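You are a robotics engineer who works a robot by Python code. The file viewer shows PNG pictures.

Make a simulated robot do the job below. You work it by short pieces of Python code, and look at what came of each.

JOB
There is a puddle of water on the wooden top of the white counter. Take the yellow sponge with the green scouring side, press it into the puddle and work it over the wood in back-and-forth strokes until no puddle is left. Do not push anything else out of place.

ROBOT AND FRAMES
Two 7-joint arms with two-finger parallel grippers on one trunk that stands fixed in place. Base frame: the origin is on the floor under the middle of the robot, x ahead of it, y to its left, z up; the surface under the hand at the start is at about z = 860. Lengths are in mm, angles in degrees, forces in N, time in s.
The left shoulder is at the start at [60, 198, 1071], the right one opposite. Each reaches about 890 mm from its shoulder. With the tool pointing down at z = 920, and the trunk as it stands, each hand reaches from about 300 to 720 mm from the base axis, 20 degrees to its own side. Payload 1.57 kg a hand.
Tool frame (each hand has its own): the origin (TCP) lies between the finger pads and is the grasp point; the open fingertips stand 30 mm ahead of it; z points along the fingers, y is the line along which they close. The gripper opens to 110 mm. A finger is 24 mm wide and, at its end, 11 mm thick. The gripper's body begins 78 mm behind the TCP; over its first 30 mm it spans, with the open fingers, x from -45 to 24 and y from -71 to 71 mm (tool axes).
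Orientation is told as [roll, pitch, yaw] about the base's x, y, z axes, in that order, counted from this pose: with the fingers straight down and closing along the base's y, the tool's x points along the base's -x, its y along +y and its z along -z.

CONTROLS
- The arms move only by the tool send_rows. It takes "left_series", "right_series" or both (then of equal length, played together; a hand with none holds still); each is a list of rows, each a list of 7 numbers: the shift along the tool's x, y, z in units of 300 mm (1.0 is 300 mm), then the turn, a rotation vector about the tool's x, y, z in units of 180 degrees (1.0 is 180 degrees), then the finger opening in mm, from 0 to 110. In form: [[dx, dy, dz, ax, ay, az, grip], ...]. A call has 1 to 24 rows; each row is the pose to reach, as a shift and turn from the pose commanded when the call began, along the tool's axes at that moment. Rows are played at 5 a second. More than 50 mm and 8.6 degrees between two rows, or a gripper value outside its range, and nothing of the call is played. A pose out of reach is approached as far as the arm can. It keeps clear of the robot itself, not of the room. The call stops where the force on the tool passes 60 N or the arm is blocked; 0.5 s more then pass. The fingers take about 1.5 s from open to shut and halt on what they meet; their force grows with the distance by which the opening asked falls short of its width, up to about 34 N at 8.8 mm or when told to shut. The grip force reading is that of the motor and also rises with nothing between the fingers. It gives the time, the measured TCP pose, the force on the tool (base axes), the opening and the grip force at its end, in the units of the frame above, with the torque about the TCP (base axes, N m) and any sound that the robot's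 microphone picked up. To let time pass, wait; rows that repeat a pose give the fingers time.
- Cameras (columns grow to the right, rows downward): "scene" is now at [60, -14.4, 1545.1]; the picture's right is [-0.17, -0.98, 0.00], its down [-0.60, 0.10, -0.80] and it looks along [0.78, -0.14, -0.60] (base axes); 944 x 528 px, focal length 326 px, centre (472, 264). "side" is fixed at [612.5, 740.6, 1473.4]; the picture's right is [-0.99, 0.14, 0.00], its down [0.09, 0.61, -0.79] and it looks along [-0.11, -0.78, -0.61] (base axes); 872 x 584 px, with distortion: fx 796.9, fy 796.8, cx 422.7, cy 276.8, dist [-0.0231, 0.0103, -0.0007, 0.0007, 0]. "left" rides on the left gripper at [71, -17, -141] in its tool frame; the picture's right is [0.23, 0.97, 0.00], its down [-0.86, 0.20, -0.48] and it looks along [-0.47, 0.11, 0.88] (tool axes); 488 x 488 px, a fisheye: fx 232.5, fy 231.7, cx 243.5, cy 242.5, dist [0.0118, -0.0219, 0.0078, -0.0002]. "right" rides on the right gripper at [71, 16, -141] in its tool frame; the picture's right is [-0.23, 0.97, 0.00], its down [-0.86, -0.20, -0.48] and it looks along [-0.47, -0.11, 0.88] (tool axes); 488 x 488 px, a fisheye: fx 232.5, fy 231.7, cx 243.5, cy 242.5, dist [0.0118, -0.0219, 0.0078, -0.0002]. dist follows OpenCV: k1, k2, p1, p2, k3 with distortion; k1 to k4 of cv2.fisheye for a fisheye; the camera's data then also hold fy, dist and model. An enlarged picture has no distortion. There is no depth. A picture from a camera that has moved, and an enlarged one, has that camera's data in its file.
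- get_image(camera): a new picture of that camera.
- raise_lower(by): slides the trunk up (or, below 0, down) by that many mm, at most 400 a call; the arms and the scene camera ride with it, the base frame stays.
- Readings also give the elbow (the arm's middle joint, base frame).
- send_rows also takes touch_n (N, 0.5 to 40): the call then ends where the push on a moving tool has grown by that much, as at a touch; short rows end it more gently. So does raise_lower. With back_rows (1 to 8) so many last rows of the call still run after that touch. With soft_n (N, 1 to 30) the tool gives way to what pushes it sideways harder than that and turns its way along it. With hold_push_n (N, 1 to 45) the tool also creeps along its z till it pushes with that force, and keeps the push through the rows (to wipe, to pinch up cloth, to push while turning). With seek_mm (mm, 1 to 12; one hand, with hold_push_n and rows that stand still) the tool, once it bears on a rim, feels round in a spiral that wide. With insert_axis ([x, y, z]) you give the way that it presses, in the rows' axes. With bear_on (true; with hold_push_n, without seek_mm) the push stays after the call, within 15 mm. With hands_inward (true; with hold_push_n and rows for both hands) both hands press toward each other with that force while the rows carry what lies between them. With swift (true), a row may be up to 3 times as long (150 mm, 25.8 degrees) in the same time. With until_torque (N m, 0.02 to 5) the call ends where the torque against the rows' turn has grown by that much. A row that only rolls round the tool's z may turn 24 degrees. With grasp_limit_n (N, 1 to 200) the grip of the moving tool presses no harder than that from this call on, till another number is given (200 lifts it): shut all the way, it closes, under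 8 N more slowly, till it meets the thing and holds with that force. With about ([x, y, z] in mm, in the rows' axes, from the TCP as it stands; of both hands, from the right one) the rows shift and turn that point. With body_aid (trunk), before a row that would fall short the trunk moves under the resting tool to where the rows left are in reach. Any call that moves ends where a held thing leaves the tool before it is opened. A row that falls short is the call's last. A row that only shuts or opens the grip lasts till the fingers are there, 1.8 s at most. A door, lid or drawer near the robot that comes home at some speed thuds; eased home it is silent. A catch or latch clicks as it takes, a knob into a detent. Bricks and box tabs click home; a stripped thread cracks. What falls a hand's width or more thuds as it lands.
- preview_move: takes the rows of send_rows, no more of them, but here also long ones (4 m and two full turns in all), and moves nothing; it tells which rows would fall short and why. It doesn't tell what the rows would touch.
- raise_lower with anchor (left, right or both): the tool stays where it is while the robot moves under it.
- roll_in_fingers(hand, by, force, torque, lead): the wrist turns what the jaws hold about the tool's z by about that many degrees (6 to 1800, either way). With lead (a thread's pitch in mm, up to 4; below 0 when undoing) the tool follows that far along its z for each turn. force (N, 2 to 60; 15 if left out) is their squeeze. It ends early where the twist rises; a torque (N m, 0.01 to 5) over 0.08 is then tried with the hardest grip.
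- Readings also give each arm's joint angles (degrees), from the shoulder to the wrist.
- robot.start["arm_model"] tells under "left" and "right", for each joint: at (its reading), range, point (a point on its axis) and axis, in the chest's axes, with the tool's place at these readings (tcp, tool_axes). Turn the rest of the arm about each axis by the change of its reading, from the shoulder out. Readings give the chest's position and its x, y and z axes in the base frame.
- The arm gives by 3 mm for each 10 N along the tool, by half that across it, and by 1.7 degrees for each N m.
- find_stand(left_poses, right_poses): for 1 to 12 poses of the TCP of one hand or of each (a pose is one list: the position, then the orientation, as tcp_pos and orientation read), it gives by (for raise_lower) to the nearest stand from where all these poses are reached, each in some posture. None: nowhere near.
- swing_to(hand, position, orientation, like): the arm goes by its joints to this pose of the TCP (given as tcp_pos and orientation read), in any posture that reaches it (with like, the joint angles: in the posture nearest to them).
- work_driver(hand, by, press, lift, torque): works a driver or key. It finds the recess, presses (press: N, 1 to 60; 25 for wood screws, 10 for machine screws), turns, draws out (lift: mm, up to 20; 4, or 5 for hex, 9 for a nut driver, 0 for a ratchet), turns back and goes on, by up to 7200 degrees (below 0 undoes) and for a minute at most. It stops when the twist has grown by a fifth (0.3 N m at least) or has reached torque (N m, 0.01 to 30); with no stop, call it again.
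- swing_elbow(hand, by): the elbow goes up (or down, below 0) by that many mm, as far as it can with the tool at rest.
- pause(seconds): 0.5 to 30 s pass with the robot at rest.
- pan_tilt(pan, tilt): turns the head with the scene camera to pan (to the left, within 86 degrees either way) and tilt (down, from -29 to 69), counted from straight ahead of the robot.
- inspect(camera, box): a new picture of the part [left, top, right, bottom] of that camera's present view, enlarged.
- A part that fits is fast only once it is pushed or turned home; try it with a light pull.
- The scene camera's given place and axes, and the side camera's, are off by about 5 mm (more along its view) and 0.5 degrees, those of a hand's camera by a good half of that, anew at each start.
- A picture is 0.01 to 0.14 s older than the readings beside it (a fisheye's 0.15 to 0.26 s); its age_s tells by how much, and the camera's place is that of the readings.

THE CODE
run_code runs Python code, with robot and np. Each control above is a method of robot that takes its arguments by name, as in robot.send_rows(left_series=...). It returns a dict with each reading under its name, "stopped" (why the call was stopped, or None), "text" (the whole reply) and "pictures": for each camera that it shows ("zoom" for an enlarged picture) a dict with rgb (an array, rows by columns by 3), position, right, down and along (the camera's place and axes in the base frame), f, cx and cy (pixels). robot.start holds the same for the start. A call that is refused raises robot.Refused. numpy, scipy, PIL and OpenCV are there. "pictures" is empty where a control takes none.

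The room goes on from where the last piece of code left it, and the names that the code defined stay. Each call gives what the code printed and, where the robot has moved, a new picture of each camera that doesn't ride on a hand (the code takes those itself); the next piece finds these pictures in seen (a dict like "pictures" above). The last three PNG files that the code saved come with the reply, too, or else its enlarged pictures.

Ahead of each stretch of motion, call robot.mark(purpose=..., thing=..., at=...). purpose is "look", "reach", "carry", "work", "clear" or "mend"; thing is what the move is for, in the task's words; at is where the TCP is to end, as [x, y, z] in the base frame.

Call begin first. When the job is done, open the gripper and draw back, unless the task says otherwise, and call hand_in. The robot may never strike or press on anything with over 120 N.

Request:
begin()

```text
The code runs in /workdir/runs/start0.
t: 0.0
left_tcp_pos: [366.3, 381.7, 1046.7]
left_orientation: [0.1, 0.0, -0.1]
left_wrist_force: [-0.4, -0.5, 0.1]
left_wrist_torque: [0.01, 0.02, -0.03]
left_opening: 109.9
left_finger_force: 0.1
left_joint angles: [17.5, -9.2, 0.1, 112.3, -20.2, 71.7, -11.8]
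left_elbow: [48.0, 300.8, 1362.8]
right_tcp_pos: [458.3, -58.4, 1046.9]
right_orientation: [-0.1, 0.0, 0.0]
right_wrist_force: [-0.4, 0.4, 0.2]
right_wrist_torque: [0.0, -0.03, 0.0]
right_opening: 110.1
right_finger_force: 0.0
right_joint angles: [-54.3, 21.4, -32.9, 98.6, -7.4, 71.1, 25.3]
right_elbow: [159.4, -196.1, 1363.7]
trunk travel left (down, up): [-519.0, 71.0]
chest position: [1.9, 0.3, 1072.1]
chest axes: [[1.0, 0.0, -0.0011], [0.0, 1.0, -0.0007], [0.0011, 0.0007, 1.0]]
head pan, tilt: [-10.0, 37.1]
at 0 s; pictures: scene, side
```

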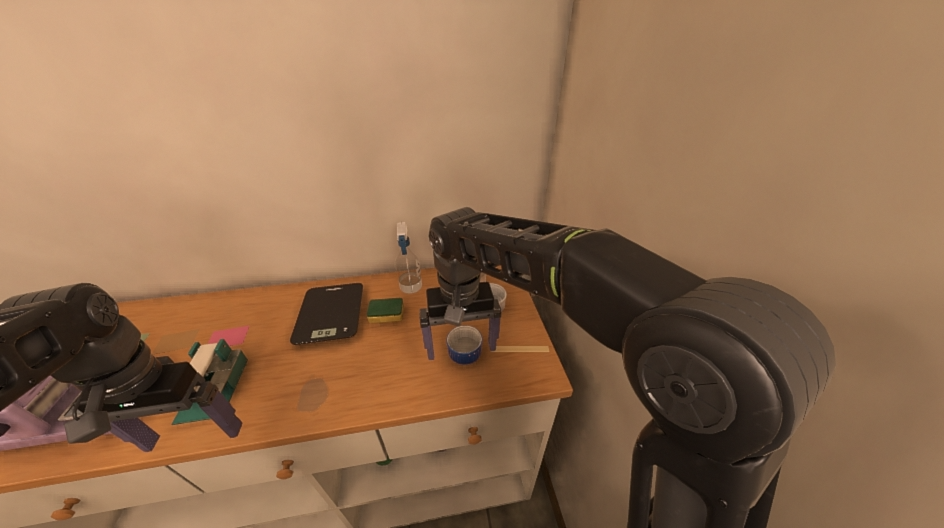

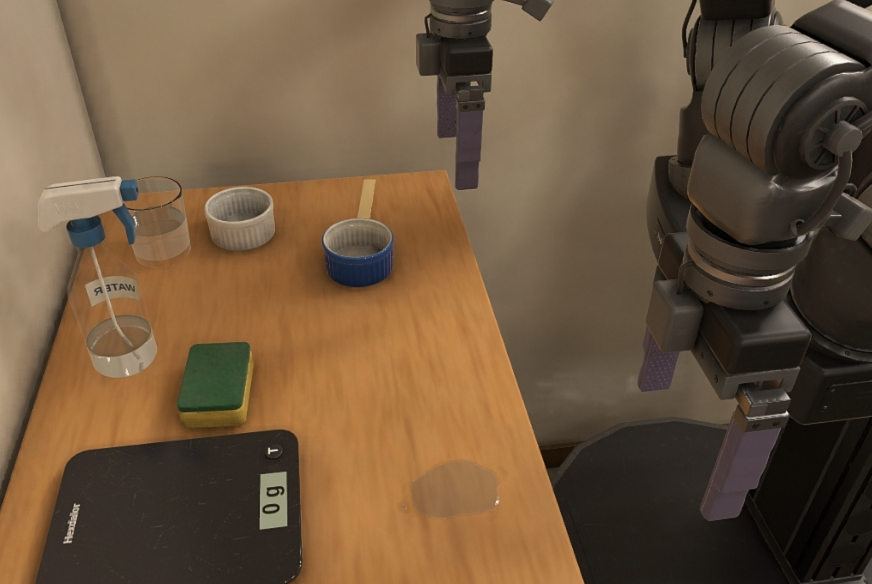

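```python
import cv2
from PIL import Image
print(robot.start.keys())
for k,p in robot.start['pictures'].items():
    print(k,{a:b for a,b in p.items() if a!='rgb'})
z1=robot.inspect(camera='side',box=[140,310,320,460])
z2=robot.inspect(camera='side',box=[360,420,580,570])
z3=robot.inspect(camera='scene',box=[260,260,460,430])
for z in (z1,z2,z3):
    print(z['text'])
    print({a:b for a,b in z['pictures']['zoom'].items() if a!='rgb'})
print(robot.start['arm_model'])
```

```text
dict_keys(['stopped', 'text', 't', 'left_tcp_pos', 'left_orientation', 'left_wrist_force', 'left_wrist_torque', 'left_opening', 'left_finger_force', 'left_joint angles', 'left_elbow', 'right_tcp_pos', 'right_orientation', 'right_wrist_force', 'right_wrist_torque', 'right_opening', 'right_finger_force', 'right_joint angles', 'right_elbow', 'trunk travel left (down, up)', 'chest position', 'chest axes', 'head pan, tilt', 'pictures', 'arm_model'])
scene {'position': array([  60. ,  -14.4, 1545.1]), 'right': array([-1.738e-01, -9.848e-01,  9.000e-04]), 'down': array([-0.5951,  0.1043, -0.7969]), 'along': array([ 0.7847, -0.139 , -0.6041]), 'f': 325.8, 'cx': 472.0, 'cy': 264.0, 'age_s': 0.042}
right {'position': array([ 386.7,  -44. , 1188.5]), 'right': array([2.259e-01, 9.742e-01, 6.000e-04]), 'down': array([ 0.855 , -0.1985,  0.4791]), 'along': array([ 0.4667, -0.1077, -0.8778]), 'f': 232.5, 'cx': 243.5, 'cy': 242.5, 'fy': 231.7, 'dist': array([ 0.0118, -0.0219,  0.0078, -0.0002]), 'model': 'fisheye', 'age_s': 0.214}
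left {'position': array([ 297.2,  364.6, 1186.9]), 'right': array([-2.275e-01,  9.738e-01, -6.000e-04]), 'down': array([0.8559, 0.2003, 0.4767]), 'along': array([ 0.4643,  0.1079, -0.8791]), 'f': 232.5, 'cx': 243.5, 'cy': 242.5, 'fy': 231.7, 'dist': array([ 0.0118, -0.0219,  0.0078, -0.0002]), 'model': 'fisheye', 'age_s': 0.234}
side {'position': array([ 612.5,  740.6, 1473.4]), 'right': array([-0.9899,  0.1415,  0.    ]), 'down': array([ 0.0865,  0.6052, -0.7914]), 'along': array([-0.112 , -0.7834, -0.6114]), 'f': 796.9, 'cx': 422.7, 'cy': 276.8, 'fy': 796.8, 'dist': array([-0.0231,  0.0103, -0.0007,  0.0007,  0.    ]), 'model': 'radial', 'age_s': 0.086}
3.87 times; it has an f, cx and cy of its own
{'position': array([ 612.5,  740.6, 1473.4]), 'right': array([-0.9899,  0.1415,  0.    ]), 'down': array([ 0.0865,  0.6052, -0.7914]), 'along': array([-0.112 , -0.7834, -0.6114]), 'f': 3080.4, 'cx': 1183.7, 'cy': -128.5, 'age_s': 0.086}
3.86 times; it has an f, cx and cy of its own
{'position': array([ 612.5,  740.6, 1473.4]), 'right': array([-0.9899,  0.1415,  0.    ]), 'down': array([ 0.0865,  0.6052, -0.7914]), 'along': array([-0.112 , -0.7834, -0.6114]), 'f': 3076.8, 'cx': 252.8, 'cy': -553.7, 'age_s': 0.086}
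3.11 times; it has an f, cx and cy of its own
{'position': array([  60. ,  -14.4, 1545.1]), 'right': array([-1.738e-01, -9.848e-01,  9.000e-04]), 'down': array([-0.5951,  0.1043, -0.7969]), 'along': array([ 0.7847, -0.139 , -0.6041]), 'f': 1011.8, 'cx': 819.9, 'cy': 12.4, 'age_s': 0.042}
{'left': {'at': [17.48, -9.16, 0.12, 112.29, -20.18, 71.72, -11.83], 'range': [[-129.0, 129.0], [-84.0, 118.0], [-147.0, 147.0], [2.0, 147.0], [-164.0, 164.0], [-81.0, 81.0], [-172.0, 172.0]], 'point': [[59.0, 142.8, -150.2], [58.8, 197.6, 0.4], [44.7, 224.7, 87.7], [45.8, 299.8, 292.9], [153.2, 335.1, 291.7], [365.0, 379.6, 220.6], [365.1, 379.7, 150.6]], 'axis': [[-0.001, 0.3422, 0.9396], [-0.3, 0.8962, -0.3268], [0.1528, -0.293, -0.9439], [-0.2981, 0.8969, -0.3267], [-0.9298, -0.1954, 0.312], [-0.2052, 0.9787, 0.0013], [-0.0015, -0.0016, 1.0]], 'slides': [False, False, False, False, False, False, False], 'tcp': [365.4, 380.0, -22.4], 'tool_axes': [[-1.0, -0.0003, -0.0015], [-0.0003, 1.0, 0.0016], [0.0015, 0.0016, -1.0]]}, 'right': {'at': [-54.27, 21.39, -32.9, 98.61, -7.43, 71.09, 25.27], 'range': [[-129.0, 129.0], [-84.0, 118.0], [-147.0, 147.0], [2.0, 147.0], [-164.0, 164.0], [-81.0, 81.0], [-172.0, 172.0]], 'point': [[59.0, -144.1, -150.4], [58.8, -199.2, 0.2], [78.4, -203.1, 90.4], [156.5, -197.6, 294.5], [260.6, -153.5, 293.9], [455.6, -61.2, 220.6], [455.8, -61.1, 150.6]], 'axis': [[0.001, 0.3436, -0.9391], [-0.812, 0.5485, 0.1998], [0.2119, -0.0419, 0.9764], [-0.3863, 0.9141, 0.1231], [0.8559, 0.405, -0.3217], [-0.4275, 0.904, 0.0006], [0.0021, 0.0016, -1.0]], 'slides': [False, False, False, False, False, False, False], 'tcp': [456.1, -60.8, -22.4], 'tool_axes': [[-1.0, -0.0006, -0.0021], [-0.0007, 1.0, 0.0016], [0.0021, 0.0016, -1.0]]}}
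at 0 s; pictures: 002_zoom.png, 003_zoom.png, 004_zoom.png
```

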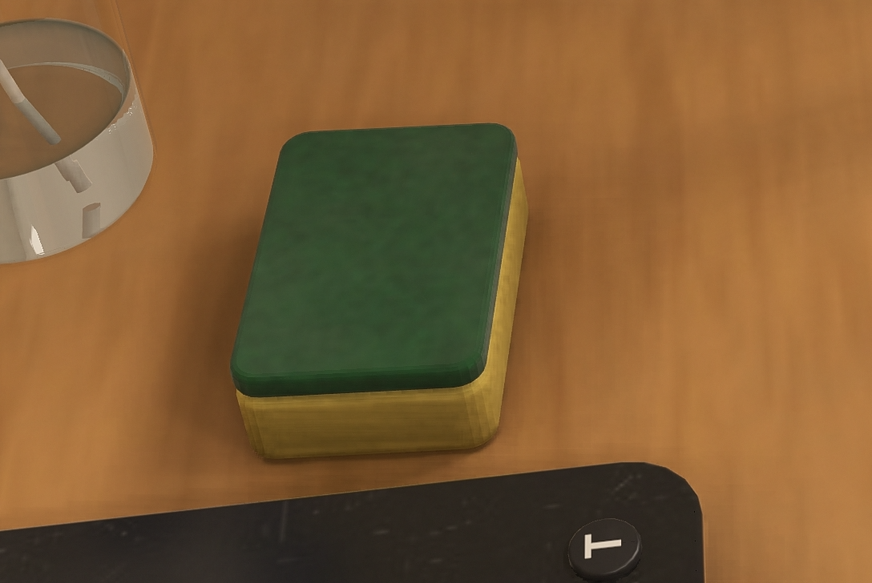

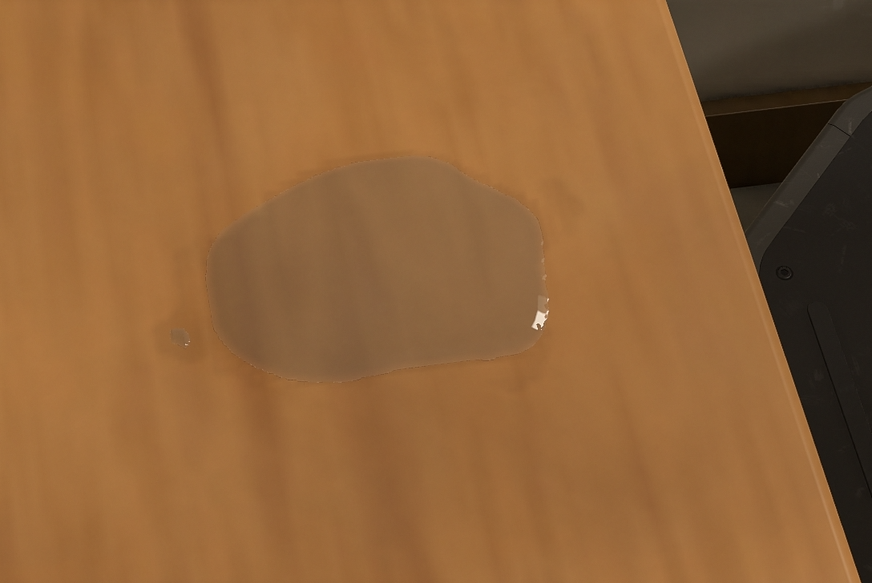

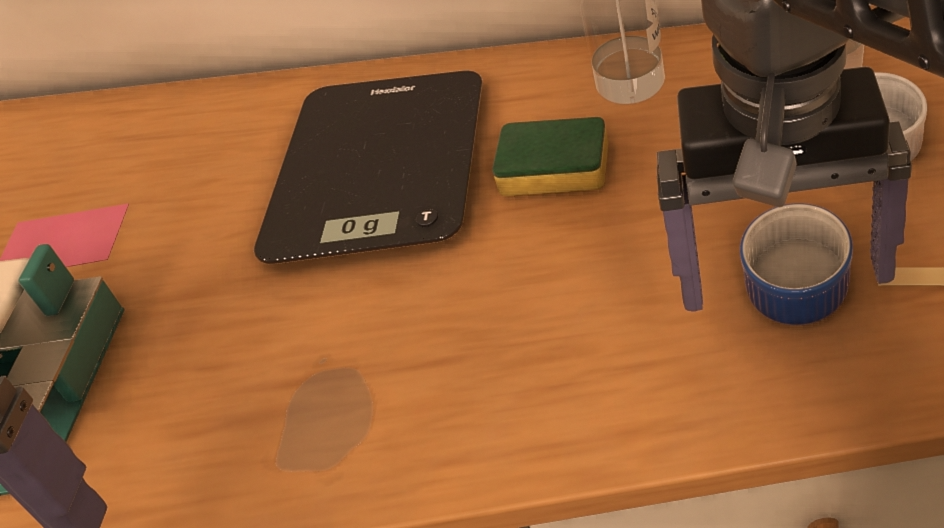

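```python
from scipy.spatial.transform import Rotation as Rot
np.set_printoptions(precision=1,suppress=True,linewidth=150)
def ray(p,u,v):
    K=np.array([[p['f'],0,p['cx']],[0,p.get('fy',p['f']),p['cy']],[0,0,1.]])
    pt=np.array([[[u,v]]],float)
    if p.get('model')=='fisheye': x,y=cv2.fisheye.undistortPoints(pt,K,np.array(p['dist']))[0,0]
    elif p.get('model')=='radial': x,y=cv2.undistortPoints(pt,K,np.array(p['dist']))[0,0]
    else: x,y=(u-p['cx'])/p['f'],(v-p['cy'])/p['f']
    d=p['right']*x+p['down']*y+p['along']
    return np.array(p['position']),d/np.linalg.norm(d)
def onz(p,u,v,z):
    o,d=ray(p,u,v); return o+d*(z-o[2])/d[2]
def tri(*obs):
    A=np.zeros((3,3));b=np.zeros(3);rs=[]
    for p,u,v in obs:
        o,d=ray(p,u,v);M=np.eye(3)-np.outer(d,d);A+=M;b+=M@o;rs.append((o,M))
    x=np.linalg.solve(A,b)
    return x,[round(float(np.linalg.norm(M@(x-o))),1) for o,M in rs]
def proj(p,X):
    X=np.atleast_2d(X)-p['position']
    c=np.stack([X@p['right'],X@p['down'],X@p['along']],1)
    K=np.array([[p['f'],0,p['cx']],[0,p.get('fy',p['f']),p['cy']],[0,0,1.]])
    if p.get('model')=='fisheye': return cv2.fisheye.projectPoints(c[None],np.zeros(3),np.zeros(3),K,np.array(p['dist']))[0][0]
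    return cv2.projectPoints(c,np.zeros(3),np.zeros(3),K,np.array(p.get('dist',np.zeros(5))))[0][:,0]
P1,P2,P3=[z['pictures']['zoom'] for z in (z1,z2,z3)]
print('T',tri((P1,603,547),(P3,426,216)))
print('sponge top corners')
for a,b in [((284,133),(604,116)),((516,122),(602,167)),((482,366),(492,174)),((228,377),(503,123))]:
    print(tri((P1,*a),(P3,*b)))
print('bottom',tri((P1,496,447),(P3,499,196)))
print('puddle c',tri((P2,378,270),(P3,325,419)))
for zz in (860,):
  for u in [(207,260),(250,215),(320,175),(420,157),(480,180),(540,220),(546,330),(500,358),(330,382),(260,370),(215,330),(180,338)]:
    print(u,onz(P2,*u,zz))
  for u in [(277,462),(292,400),(315,372),(352,368),(372,400),(360,440),(320,470)]:
    print(u,onz(P3,*u,zz))
  print('edge',onz(P2,668,0,zz),onz(P2,860,580,zz),onz(P3,400,513,zz),onz(P3,940,437,zz))
for c in ('left','right'):
    Image.fromarray(robot.start['pictures'][c]['rgb']).resize((976,976),Image.LANCZOS).save(c+'.png')
```

```text
T (array([689.5, 219.5, 878.1]), [7.9, 7.9])
sponge top corners
(array([777.3,  66.4, 889.4]), [7.5, 7.5])
(array([713.1,  69. , 887.3]), [7.3, 7.3])
(array([719.2, 164.4, 889.1]), [7.6, 7.6])
(array([783.7, 159.2, 889.5]), [7.6, 7.6])
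bottom (array([720.2, 164.5, 859. ]), [8.3, 8.3])
puddle c (array([521.3, 274.6, 857.9]), [7.4, 7.4])
(207, 260) [556.9 273.1 860. ]
(250, 215) [544.7 261.2 860. ]
(320, 175) [525.6 251.5 860. ]
(420, 157) [499.9 249.5 860. ]
(480, 180) [486.4 258.7 860. ]
(540, 220) [474.3 272.8 860. ]
(546, 330) [479.8 304.6 860. ]
(500, 358) [492.2 310.8 860. ]
(330, 382) [532.9 311.7 860. ]
(260, 370) [548.7 306.1 860. ]
(215, 330) [557.7 293.5 860. ]
(180, 338) [566.2 294.6 860. ]
(277, 462) [498.4 297.  860. ]
(292, 400) [547.5 297.9 860. ]
(315, 372) [569.3 286.2 860. ]
(352, 368) [568. 259. 860.]
(372, 400) [537.2 239.3 860. ]
(360, 440) [505.6 242.3 860. ]
(320, 470) [487.  265.9 860. ]
edge [425.3 207.3 860. ] [425.4 378.9 860. ] [445.8 206.  860. ] [ 435.5 -169.3  860. ]
at 0 s; pictures: left.png, right.png
```

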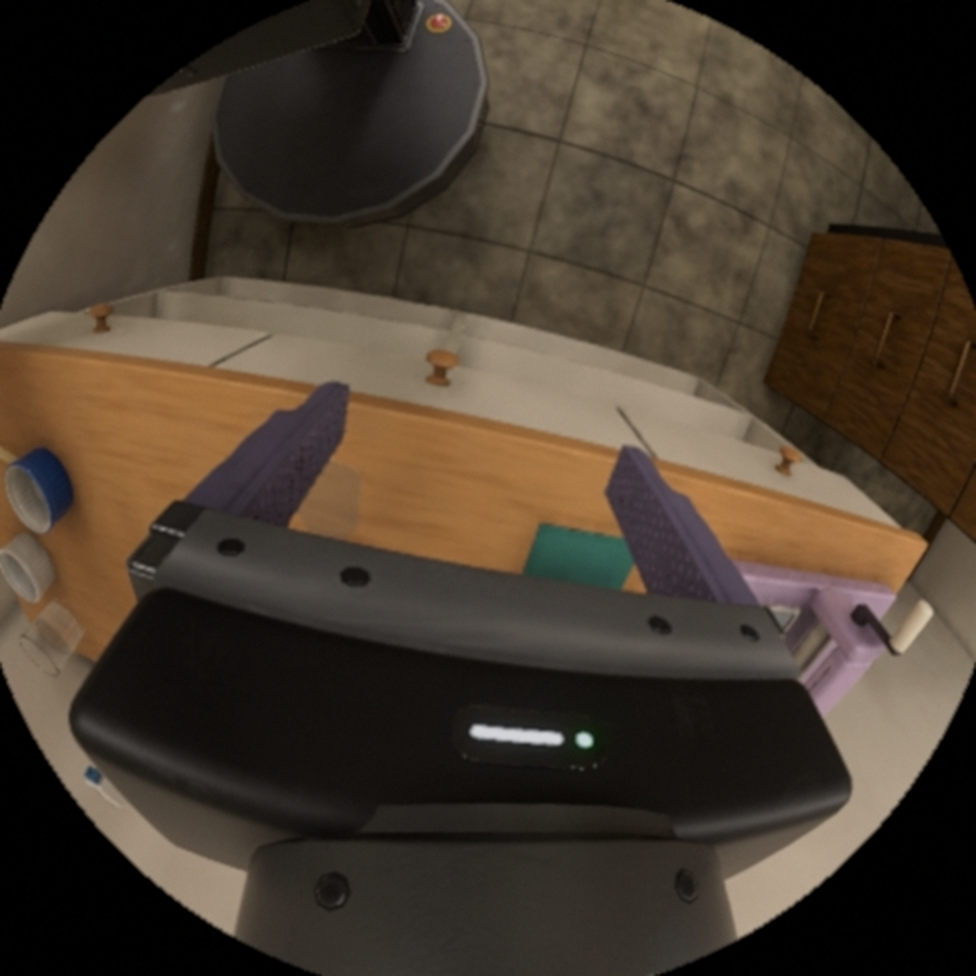

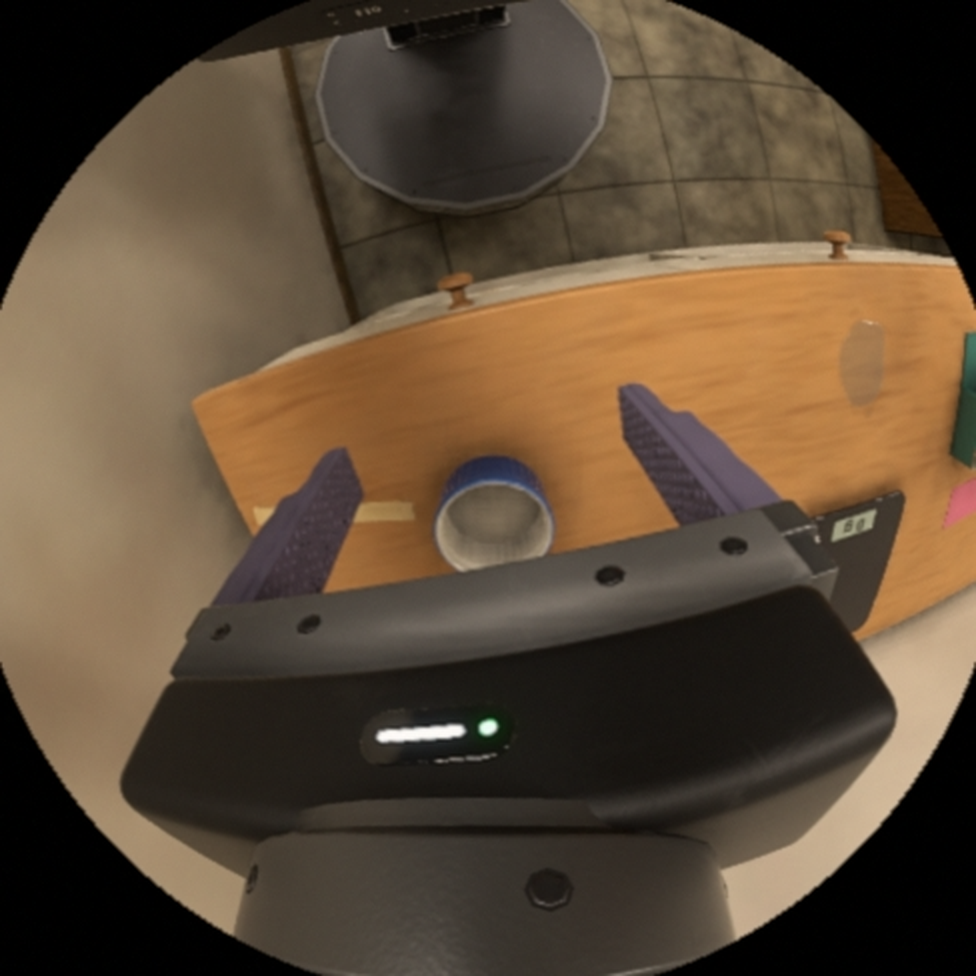

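```python
for hand in ('left','right'):
  for ori in ([0,0,86],[0,0,-94],[0,0,-4],[0,-15,-4],[0,-30,-4]):
    try:
        r=robot.find_stand(**{hand+'_poses':[[748,115,900]+ori,[748,115,950]+ori,[520,275,900]+ori]})
        print(hand,ori,r['text'])
    except Exception as e: print(e)
za=robot.inspect(camera='side',box=[390,90,540,200])
zb=robot.inspect(camera='side',box=[600,330,840,540])
zc=robot.inspect(camera='scene',box=[400,290,580,410])
```

```text
left [0, 0, 86] by: None
left [0, 0, -94] by: None
left [0, 0, -4] by: None
left [0, -15, -4] by: None
left [0, -30, -4] by: 0.0
right [0, 0, 86] by: None
right [0, 0, -94] by: None
right [0, 0, -4] by: None
right [0, -15, -4] by: None
right [0, -30, -4] by: None
at 0 s; pictures: scene, side, 015_zoom.png, 016_zoom.png, 017_zoom.png
```

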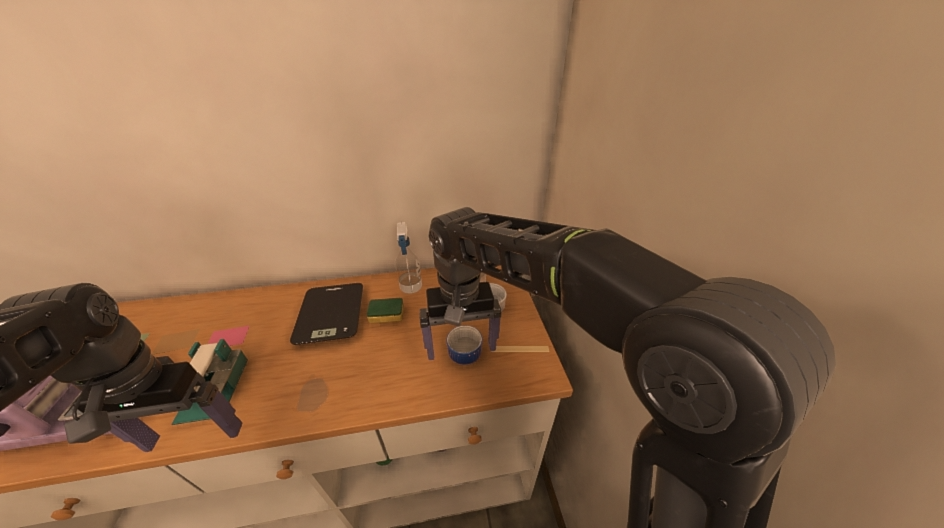

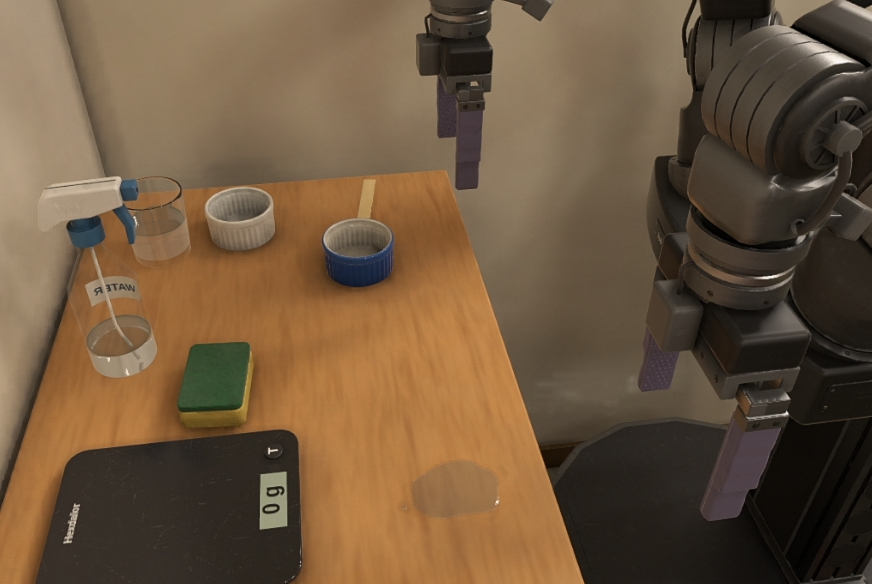

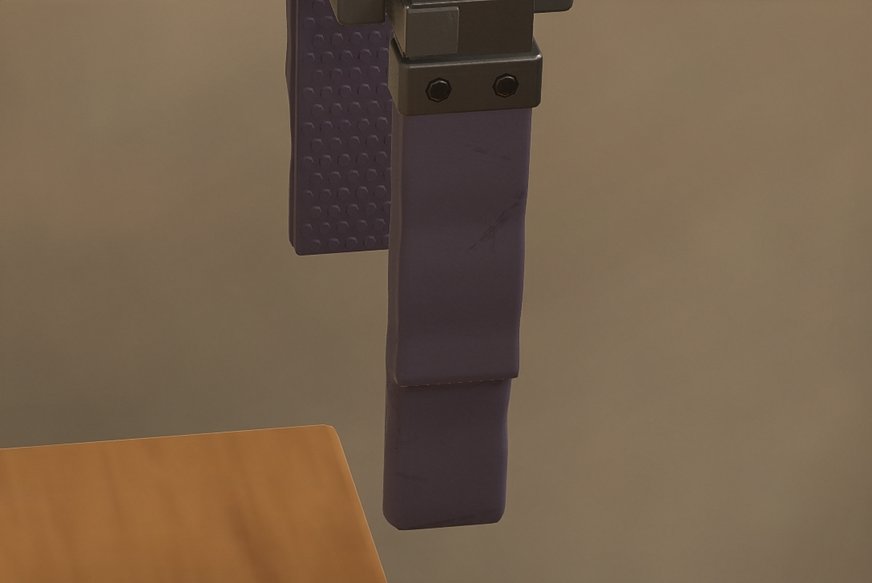

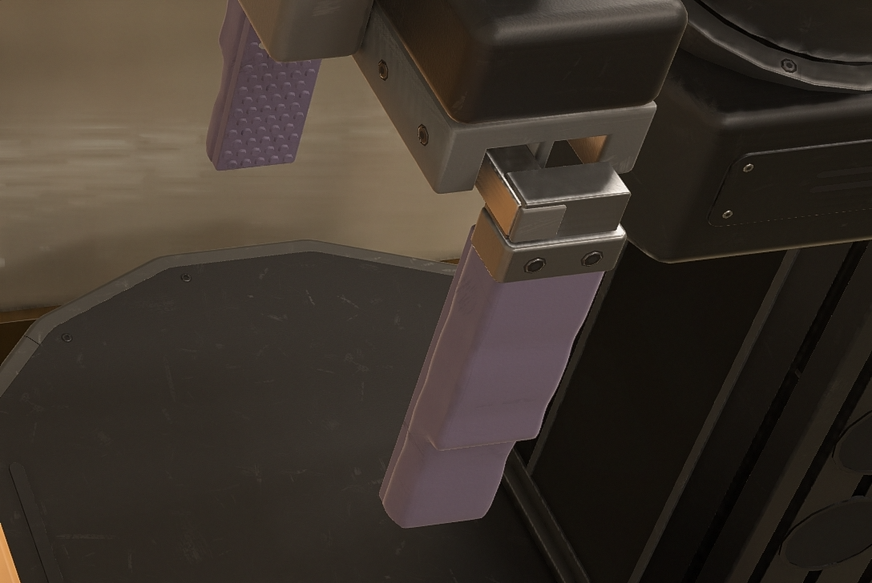

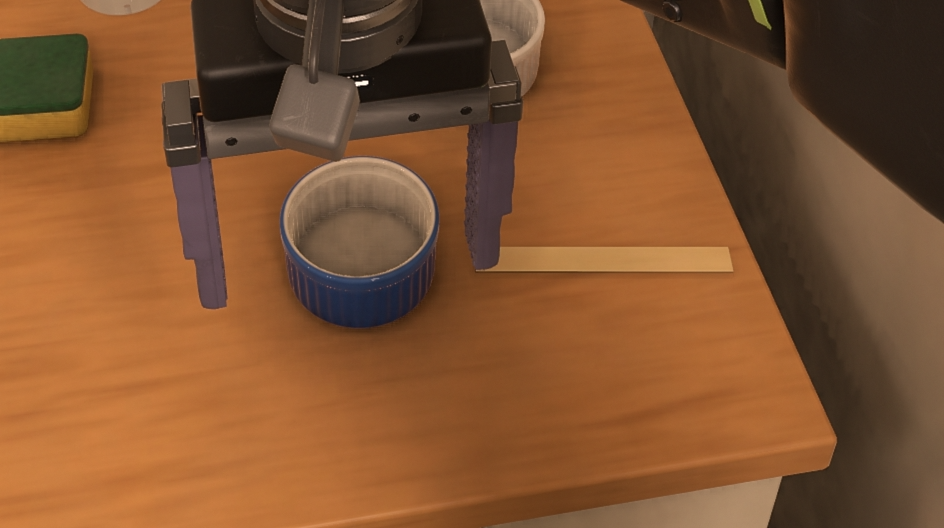

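```python
Pa,Pb,Pc=[z['pictures']['zoom'] for z in (za,zb,zc)]
L=np.array(robot.start['left_tcp_pos']);Rr=np.array(robot.start['right_tcp_pos'])
known=[('side',Pa,Rr+[12,-55,-30],(298,255)),('side',Pa,Rr+[0,66,-30],(449,526)),
 ('side',Pb,L+[0,-55,-30],(256,167)),('side',Pb,L+[0,66,-30],(444,523)),
 ('scene',Pc,Rr+[-12,60.5,-30],(214,308)),('scene',Pc,Rr+[-12,-60.5,-30],(487,268)),
 ('scene',robot.start['pictures']['scene'],L+[-12,-60.5,-30],(233,437)),('scene',robot.start['pictures']['scene'],L+[-12,60.5,-30],(148,451))]
for c,p,X,uv in known: print(c,proj(p,X),uv, onz(p,*uv,X[2])-X)
for pitch in (-15,-18,-20,-22,-25,-28):
    for zz in (895,950):
        r=robot.find_stand(left_poses=[[748+20*np.sin(np.radians(pitch)),115,zz,0,pitch,-4]])
        print(pitch,zz,r['text'])
zd=robot.inspect(camera='scene',box=[100,330,280,470])
ze=robot.inspect(camera='scene',box=[340,210,440,340])
zf=robot.inspect(camera='side',box=[20,160,200,390])
```

```text
side [[299.1 255.4]] (298, 255) [ 0.2 -0.1  0. ]
side [[449.1 526.5]] (449, 526) [-0.  -0.1  0. ]
side [[257.1 164.8]] (256, 167) [0.7 0.8 0. ]
side [[440.9 519.3]] (444, 523) [-0.3  1.2  0. ]
scene [[198.9 331.3]] (214, 308) [10.9 -7.3  0. ]
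scene [[472.3 291.1]] (487, 268) [11.2 -9.3  0. ]
scene [[224.7 445.8]] (233, 437) [12.2 -7.2  0. ]
scene [[136.4 460.5]] (148, 451) [12.1 -8.9  0. ]
-15 895 by: None
-15 950 by: None
-18 895 by: 0.0
-18 950 by: None
-20 895 by: 0.0
-20 950 by: 0.0
-22 895 by: 0.0
-22 950 by: 0.0
-25 895 by: 0.0
-25 950 by: 0.0
-28 895 by: 0.0
-28 950 by: 0.0
at 0 s; pictures: scene, side, 031_zoom.png, 032_zoom.png, 033_zoom.png
```

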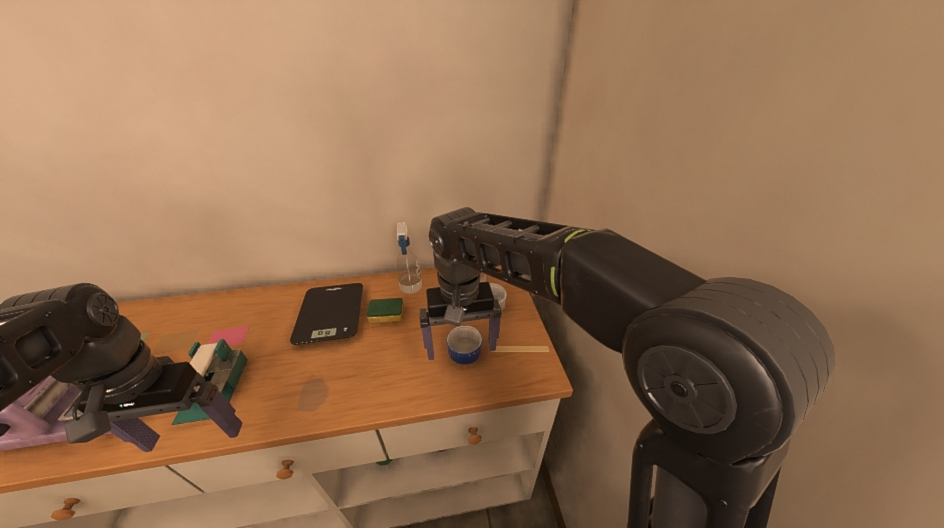

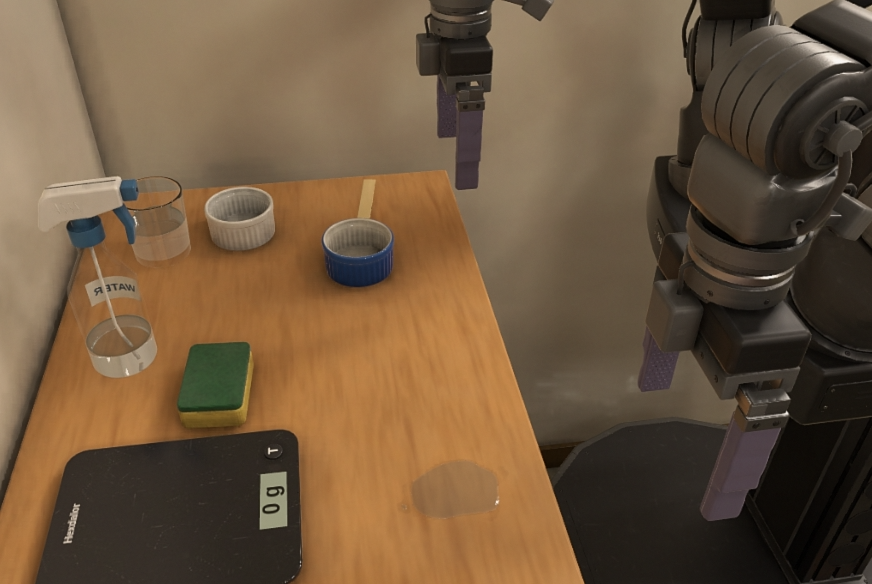

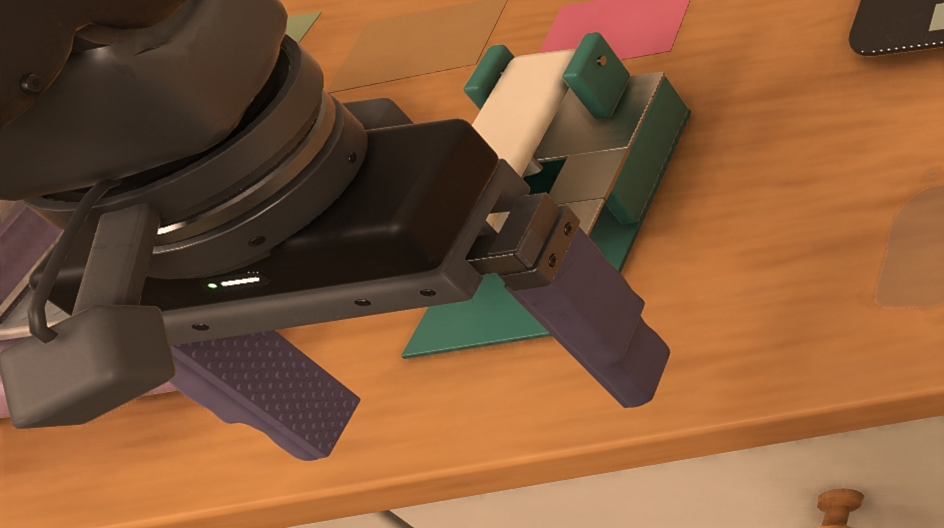

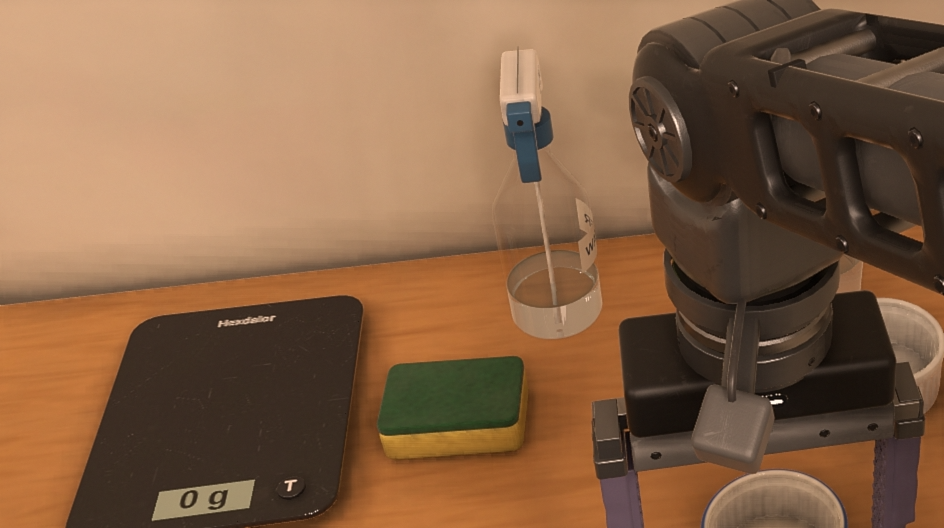

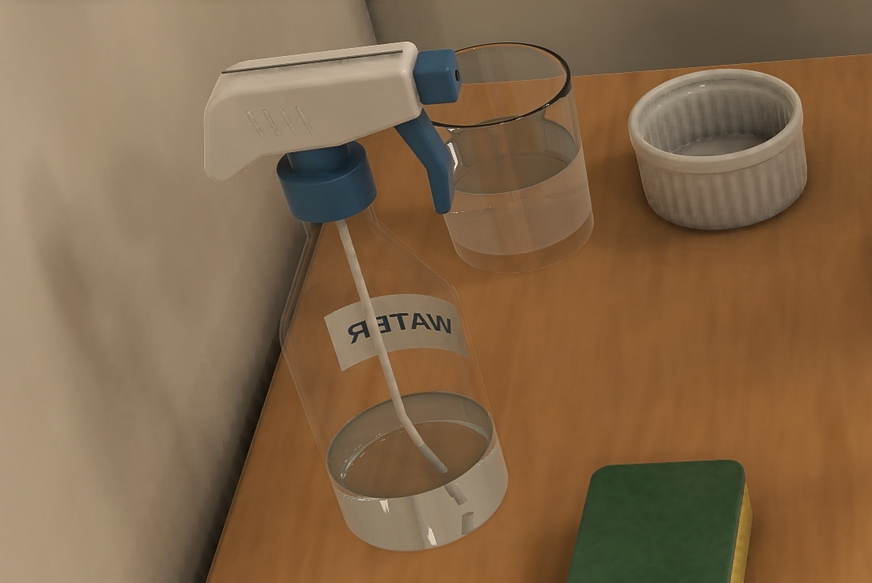

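```python
from scipy.optimize import least_squares
Pd,Pe,Pf=[z['pictures']['zoom'] for z in (zd,ze,zf)]
known=known[:6]+[('scene',Pd,L+[-12,-60.5,-30],(637,406)),('scene',Pd,L+[-12,55,-30],(327,458)),('scene',Pd,L+[12,55,-30],(361,400))]
ties=[((P1,603,547),(Pe,290,485)),((Pf,458,75),(Pe,520,123)),((Pa,333,424),(Pc,838,438)),
 ((P1,284,133),(Pe,525,355)),((P1,517,122),(Pe,520,417)),((P1,482,366),(Pe,376,428)),((P1,228,377),(Pe,389,364)),((P2,378,270),(P3,325,419))]
def corr(p,v):
    q=dict(p);Rm=Rot.from_rotvec(np.radians(v[3:])).as_matrix()
    q['position']=p['position']+v[:3]
    for k in('right','down','along'): q[k]=Rm@p[k]
    return q
def res(x):
    v={'side':x[:6],'scene':x[6:12]};r=[]
    for c,p,X,uv in known:
        o,d=ray(corr(p,v[c]),*uv);r+=list(np.cross(d,X-o)/0.8)
    for i,(a,b) in enumerate(ties):
        X=x[12+3*i:15+3*i]
        for c,ob in(('side',a),('scene',b)):
            o,d=ray(corr(ob[0],v[c]),*ob[1:]);r+=list(np.cross(d,X-o)/0.6)
    for c in v: r+=list(v[c][:3]/5)+list(v[c][3:]/0.5)
    return np.array(r)
x0=np.concatenate([np.zeros(12)]+[tri(a,b)[0] for a,b in ties])
s=least_squares(res,x0);print(s.cost,np.round(s.x[:12],2).tolist());print(s.x[12:].reshape(-1,3))
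CS,CC=s.x[:6],s.x[6:12]
sd=lambda p:corr(p,CS); sc=lambda p:corr(p,CC)
print('strip',onz(sc(Pc),733,271,860))
for zz in (858,):
  for u in [(207,260),(250,215),(320,175),(420,157),(480,180),(540,220),(546,330),(500,358),(330,382),(260,370),(215,330),(180,338)]:
    print(u,onz(sd(P2),*u,zz))
  print('edge',onz(sd(P2),668,0,zz),onz(sd(P2),860,580,zz))
  print('sponge bottom',onz(sd(P1),270,460,zz),onz(sd(P1),480,450,zz),onz(sc(Pe),395,459,zz),onz(sc(Pe),512,451,zz))
  print('green thing',onz(sc(Pd),690,113,zz),onz(sc(Pd),621,272,zz),onz(sc(Pd),403,357,zz))
print('scale edge',onz(sd(P1),200,507,874),onz(sd(P1),620,462,874),onz(sc(Pe),363,310,874),onz(sc(Pe),339,490,874))
```

```text
10.681208547283822 [-1.02, -1.72, 1.2, 0.09, -0.14, -0.04, -3.44, 1.74, 1.4, 0.48, 0.61, 0.29]
[[ 683.7  226.1  878.8]
 [ 791.    50.9 1072.7]
 [ 427.  -308.7  856.7]
 [ 771.6   72.4  888.2]
 [ 708.    76.4  888.8]
 [ 713.7  171.6  890.6]
 [ 776.9  167.3  890.6]
 [ 515.8  280.3  858.4]]
strip [ 535.  -290.6  860. ]
(207, 260) [556.9 270.7 858. ]
(250, 215) [544.6 258.8 858. ]
(320, 175) [525.5 249.  858. ]
(420, 157) [499.7 247.1 858. ]
(480, 180) [486.2 256.3 858. ]
(540, 220) [474.  270.6 858. ]
(546, 330) [479.6 302.4 858. ]
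(500, 358) [492.  308.6 858. ]
(330, 382) [532.9 309.4 858. ]
(260, 370) [548.7 303.7 858. ]
(215, 330) [557.7 291.1 858. ]
(180, 338) [566.2 292.1 858. ]
edge [425. 205. 858.] [425. 377. 858.]
sponge bottom [772.8 166.4 858. ] [718.4 170.8 858. ] [714.9 165.2 858. ] [708.3  85.6 858. ]
green thing [642.8 461.5 858. ] [529.4 460.9 858. ] [495.9 561.2 858. ]
scale edge [784.6 194.5 874. ] [680.1 194.8 874. ] [858.5 196.1 874. ] [678.3 195.4 874. ]
at 0 s; pictures: none, as the robot has not moved
```

```python
R0=np.diag([-1.,1,-1])
def Rof(o): return Rot.from_euler('xyz',o,degrees=True).as_matrix()@R0
st={'p':np.array(robot.start['left_tcp_pos'],float),'o':np.array(robot.start['left_orientation'],float)}
def mkrows(poses):
    Rc=Rof(st['o']);rows=[]
    for p,o,g in poses:
        d=Rc.T@(np.array(p)-st['p'])/300
        a=Rot.from_matrix(Rc.T@Rof(o)).as_rotvec()/np.pi
        rows.append([float(x) for x in (*d,*a,g)])
    return rows
def show(r):
    print({k:r[k] for k in ('t','stopped','left_tcp_pos','left_orientation','left_wrist_force','left_wrist_torque','left_opening','left_finger_force','left_joint angles','left_elbow') if k in r})
def go(poses,**kw):
    r=robot.send_rows(left_series=mkrows(poses),**kw)
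    if r['stopped'] or 'hold_push_n' in kw:
        st['p']=np.array(r['left_tcp_pos'],float);st['o']=np.array(poses[-1][1],float)
    else:
        st['p']=np.array(poses[-1][0],float);st['o']=np.array(poses[-1][1],float)
    print(r['text']);return r
def ease(n):
    t=np.arange(1,n+1)/n;return t*t*(3-2*t)
def curve(ctrl,o1,g,n):
    from math import comb
    C=np.array([st['p']]+[np.array(c,float) for c in ctrl]);m=len(C)-1
    u=np.linspace(0,1,400)[:,None]
    B=sum(comb(m,i)*u**i*(1-u)**(m-i)*C[i] for i in range(m+1))
    s=np.r_[0,np.cumsum(np.linalg.norm(np.diff(B,axis=0),axis=1))];s/=s[-1]
    return [(np.array([np.interp(e,s,B[:,k]) for k in range(3)]),st['o']+(np.array(o1)-st['o'])*min(1,e*1.15),g) for e in ease(n)]
OG=[0,-23,-3.5]
G=np.array([734.3,122.4,900.6]);PRE=np.array([722,123.1,945.])
ap=curve([[690,125,1030],PRE],OG,110,16)
print(robot.preview_move(left_series=mkrows(ap+[(G,OG,110)]))['text'])
```

```text
every row is in reach
at 0 s; pictures: scene, side
```

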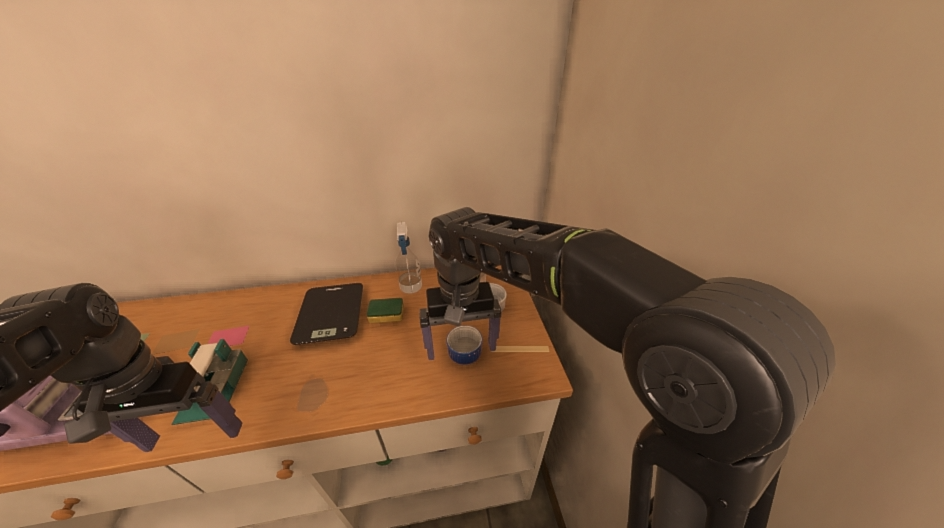

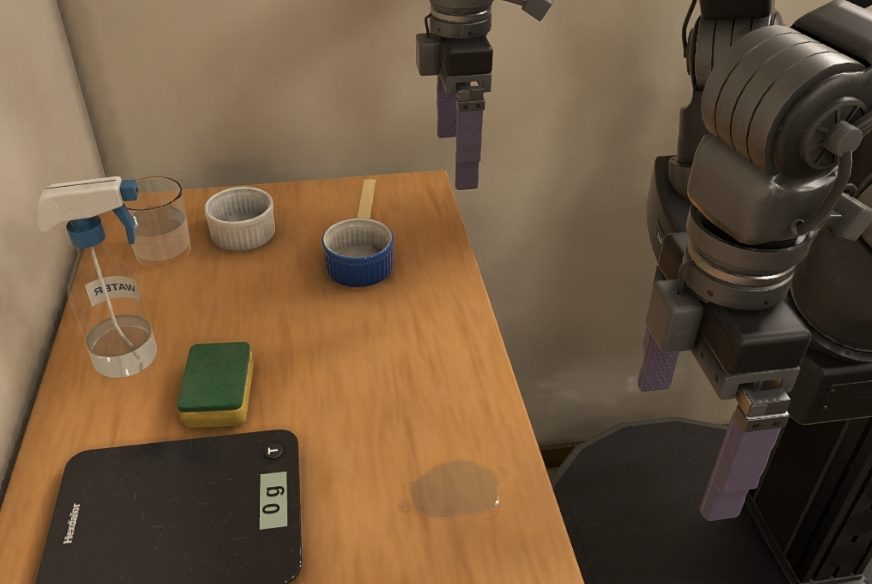

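```python
robot.mark(purpose='reach',thing='yellow sponge with the green scouring side',at=G.tolist())
r=go(ap)
h=robot.get_image(camera='left')['pictures']['left']
zh=robot.inspect(camera='left',box=[130,140,370,330])['pictures']['zoom']
zs=robot.inspect(camera='side',box=[140,280,320,460])['pictures']['zoom']
zn=robot.inspect(camera='scene',box=[330,260,440,350])['pictures']['zoom']
corners=np.array([[771.6,72.4,890],[708,76.4,890],[713.7,171.6,890],[776.9,167.3,890]])
print(proj(zh,corners))
```

```text
t: 4.2
left_tcp_pos: [722.3, 122.2, 946.3]
left_orientation: [0.1, -22.9, -3.3]
left_wrist_force: [0.1, -0.7, -0.4]
left_wrist_torque: [-0.02, 0.02, 0.02]
left_opening: 109.9
left_finger_force: 0.1
left_joint angles: [-5.7, 49.0, 8.0, 65.7, -36.2, 50.2, 22.3]
left_elbow: [316.7, 230.2, 1244.9]
right_tcp_pos: [458.7, -59.6, 1047.7]
right_orientation: [-0.1, 0.1, 0.0]
right_wrist_force: [0.3, 0.6, 0.2]
right_wrist_torque: [0.0, 0.01, 0.02]
right_opening: 110.1
right_finger_force: 0.0
right_joint angles: [-54.4, 21.2, -32.9, 98.7, -7.6, 71.2, 25.4]
right_elbow: [156.3, -198.5, 1366.8]
left joints allow a turn about the tool's z of: [200.0, -190.0]
trunk travel left (down, up): [-519.0, 71.0]
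chest position: [2.0, 0.9, 1071.9]
chest axes: [[1.0, 0.0, -0.0021], [0.0, 1.0, -0.0002], [0.0021, 0.0002, 1.0]]
head pan, tilt: [-10.0, 37.1]
[[139.3 218. ]
 [145.5 121.2]
 [344.7 168.9]
 [297.6 251.1]]
at 4 s; pictures: scene, side, 039_zoom.png, 040_zoom.png, 041_zoom.png
```

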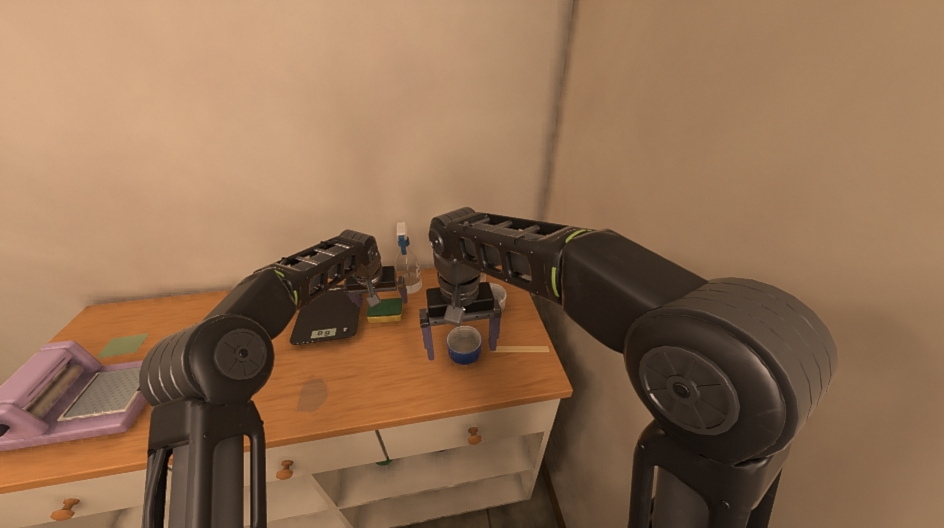

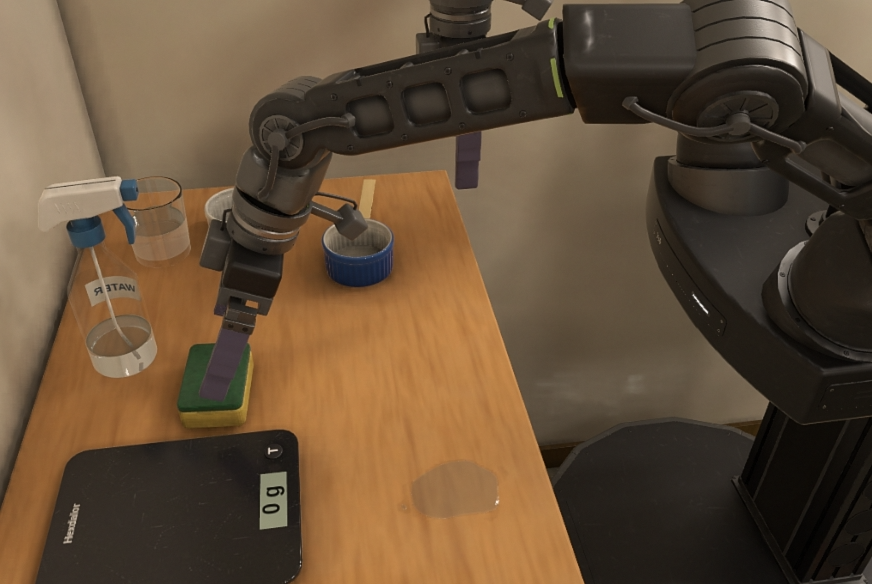

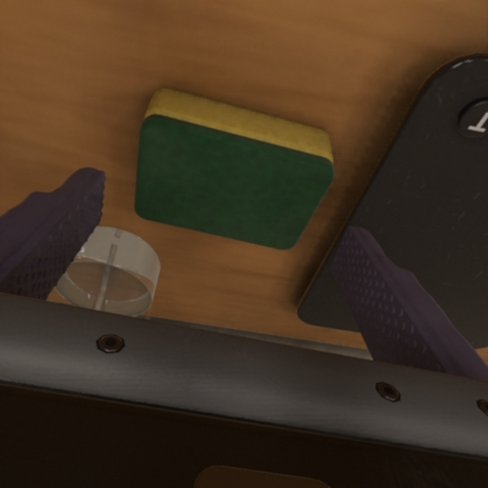

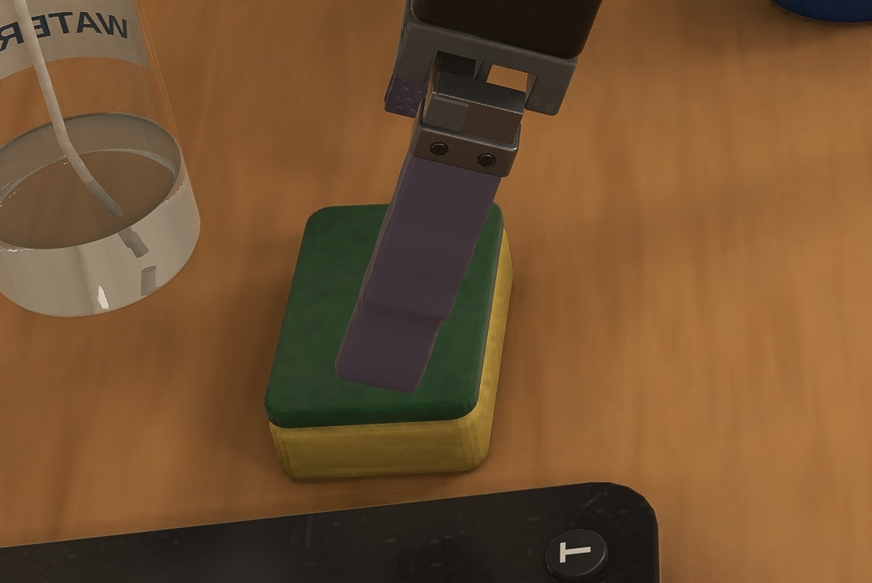

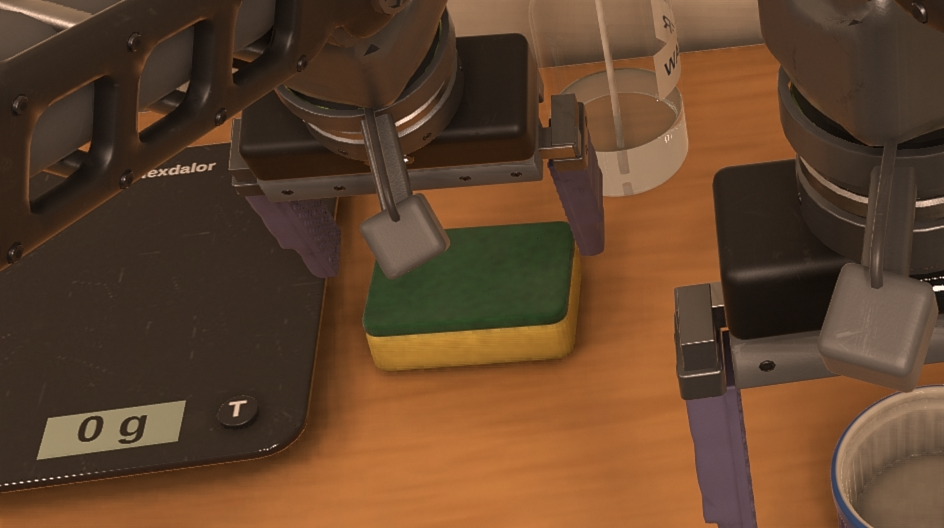

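```python
T=np.array(r['left_tcp_pos']);RT=Rof(r['left_orientation'])
for t in ([12,-55,30],[-12,-55,30],[12,55,30],[-12,55,30]): print(t,proj(zh,T+RT@t))
print('side tip',proj(sd(zs),T+RT@[0,66,30]),'seen (376,385)')
print('scene tips',proj(sc(zn),T+RT@[12,60.5,30]),proj(sc(zn),T+RT@[12,-60.5,30]),'seen (324,277),(591,254)')
cs=np.array([onz(zh,*u,889) for u in [(134,215),(141,111),(337,158),(293,251)]]);print(cs,cs.mean(0))
print(onz(zh,420,92,875),onz(zh,300,306,875))
print(tri((zh,337,158),(sd(P1),482,366)),tri((zh,141,111),(sd(P1),517,122)),tri((zh,480,120),(sd(P1),603,547)))
```

```text
[12, -55, 30] [[112.9 171.8]]
[-12, -55, 30] [[108.1 221.7]]
[12, 55, 30] [[351.1 224.7]]
[-12, 55, 30] [[333.  268.5]]
side tip [[374.8 383. ]] seen (376,385)
scene tips [[327.9 274.7]] [[592.6 253. ]] seen (324,277),(591,254)
[[770.9  69.1 889. ]
 [703.9  74.2 889. ]
 [709.2 166.2 889. ]
 [778.7 165.  889. ]] [740.7 118.7 889. ]
[678.4 193.2 875. ] [856.2 193.3 875. ]
(array([713.2, 167.5, 884.9]), [1.1, 1.1]) (array([707.6,  72.9, 884.1]), [0.4, 0.4]) (array([684.1, 224.4, 876.9]), [0.3, 0.3])
at 4 s; pictures: none, as the robot has not moved
```

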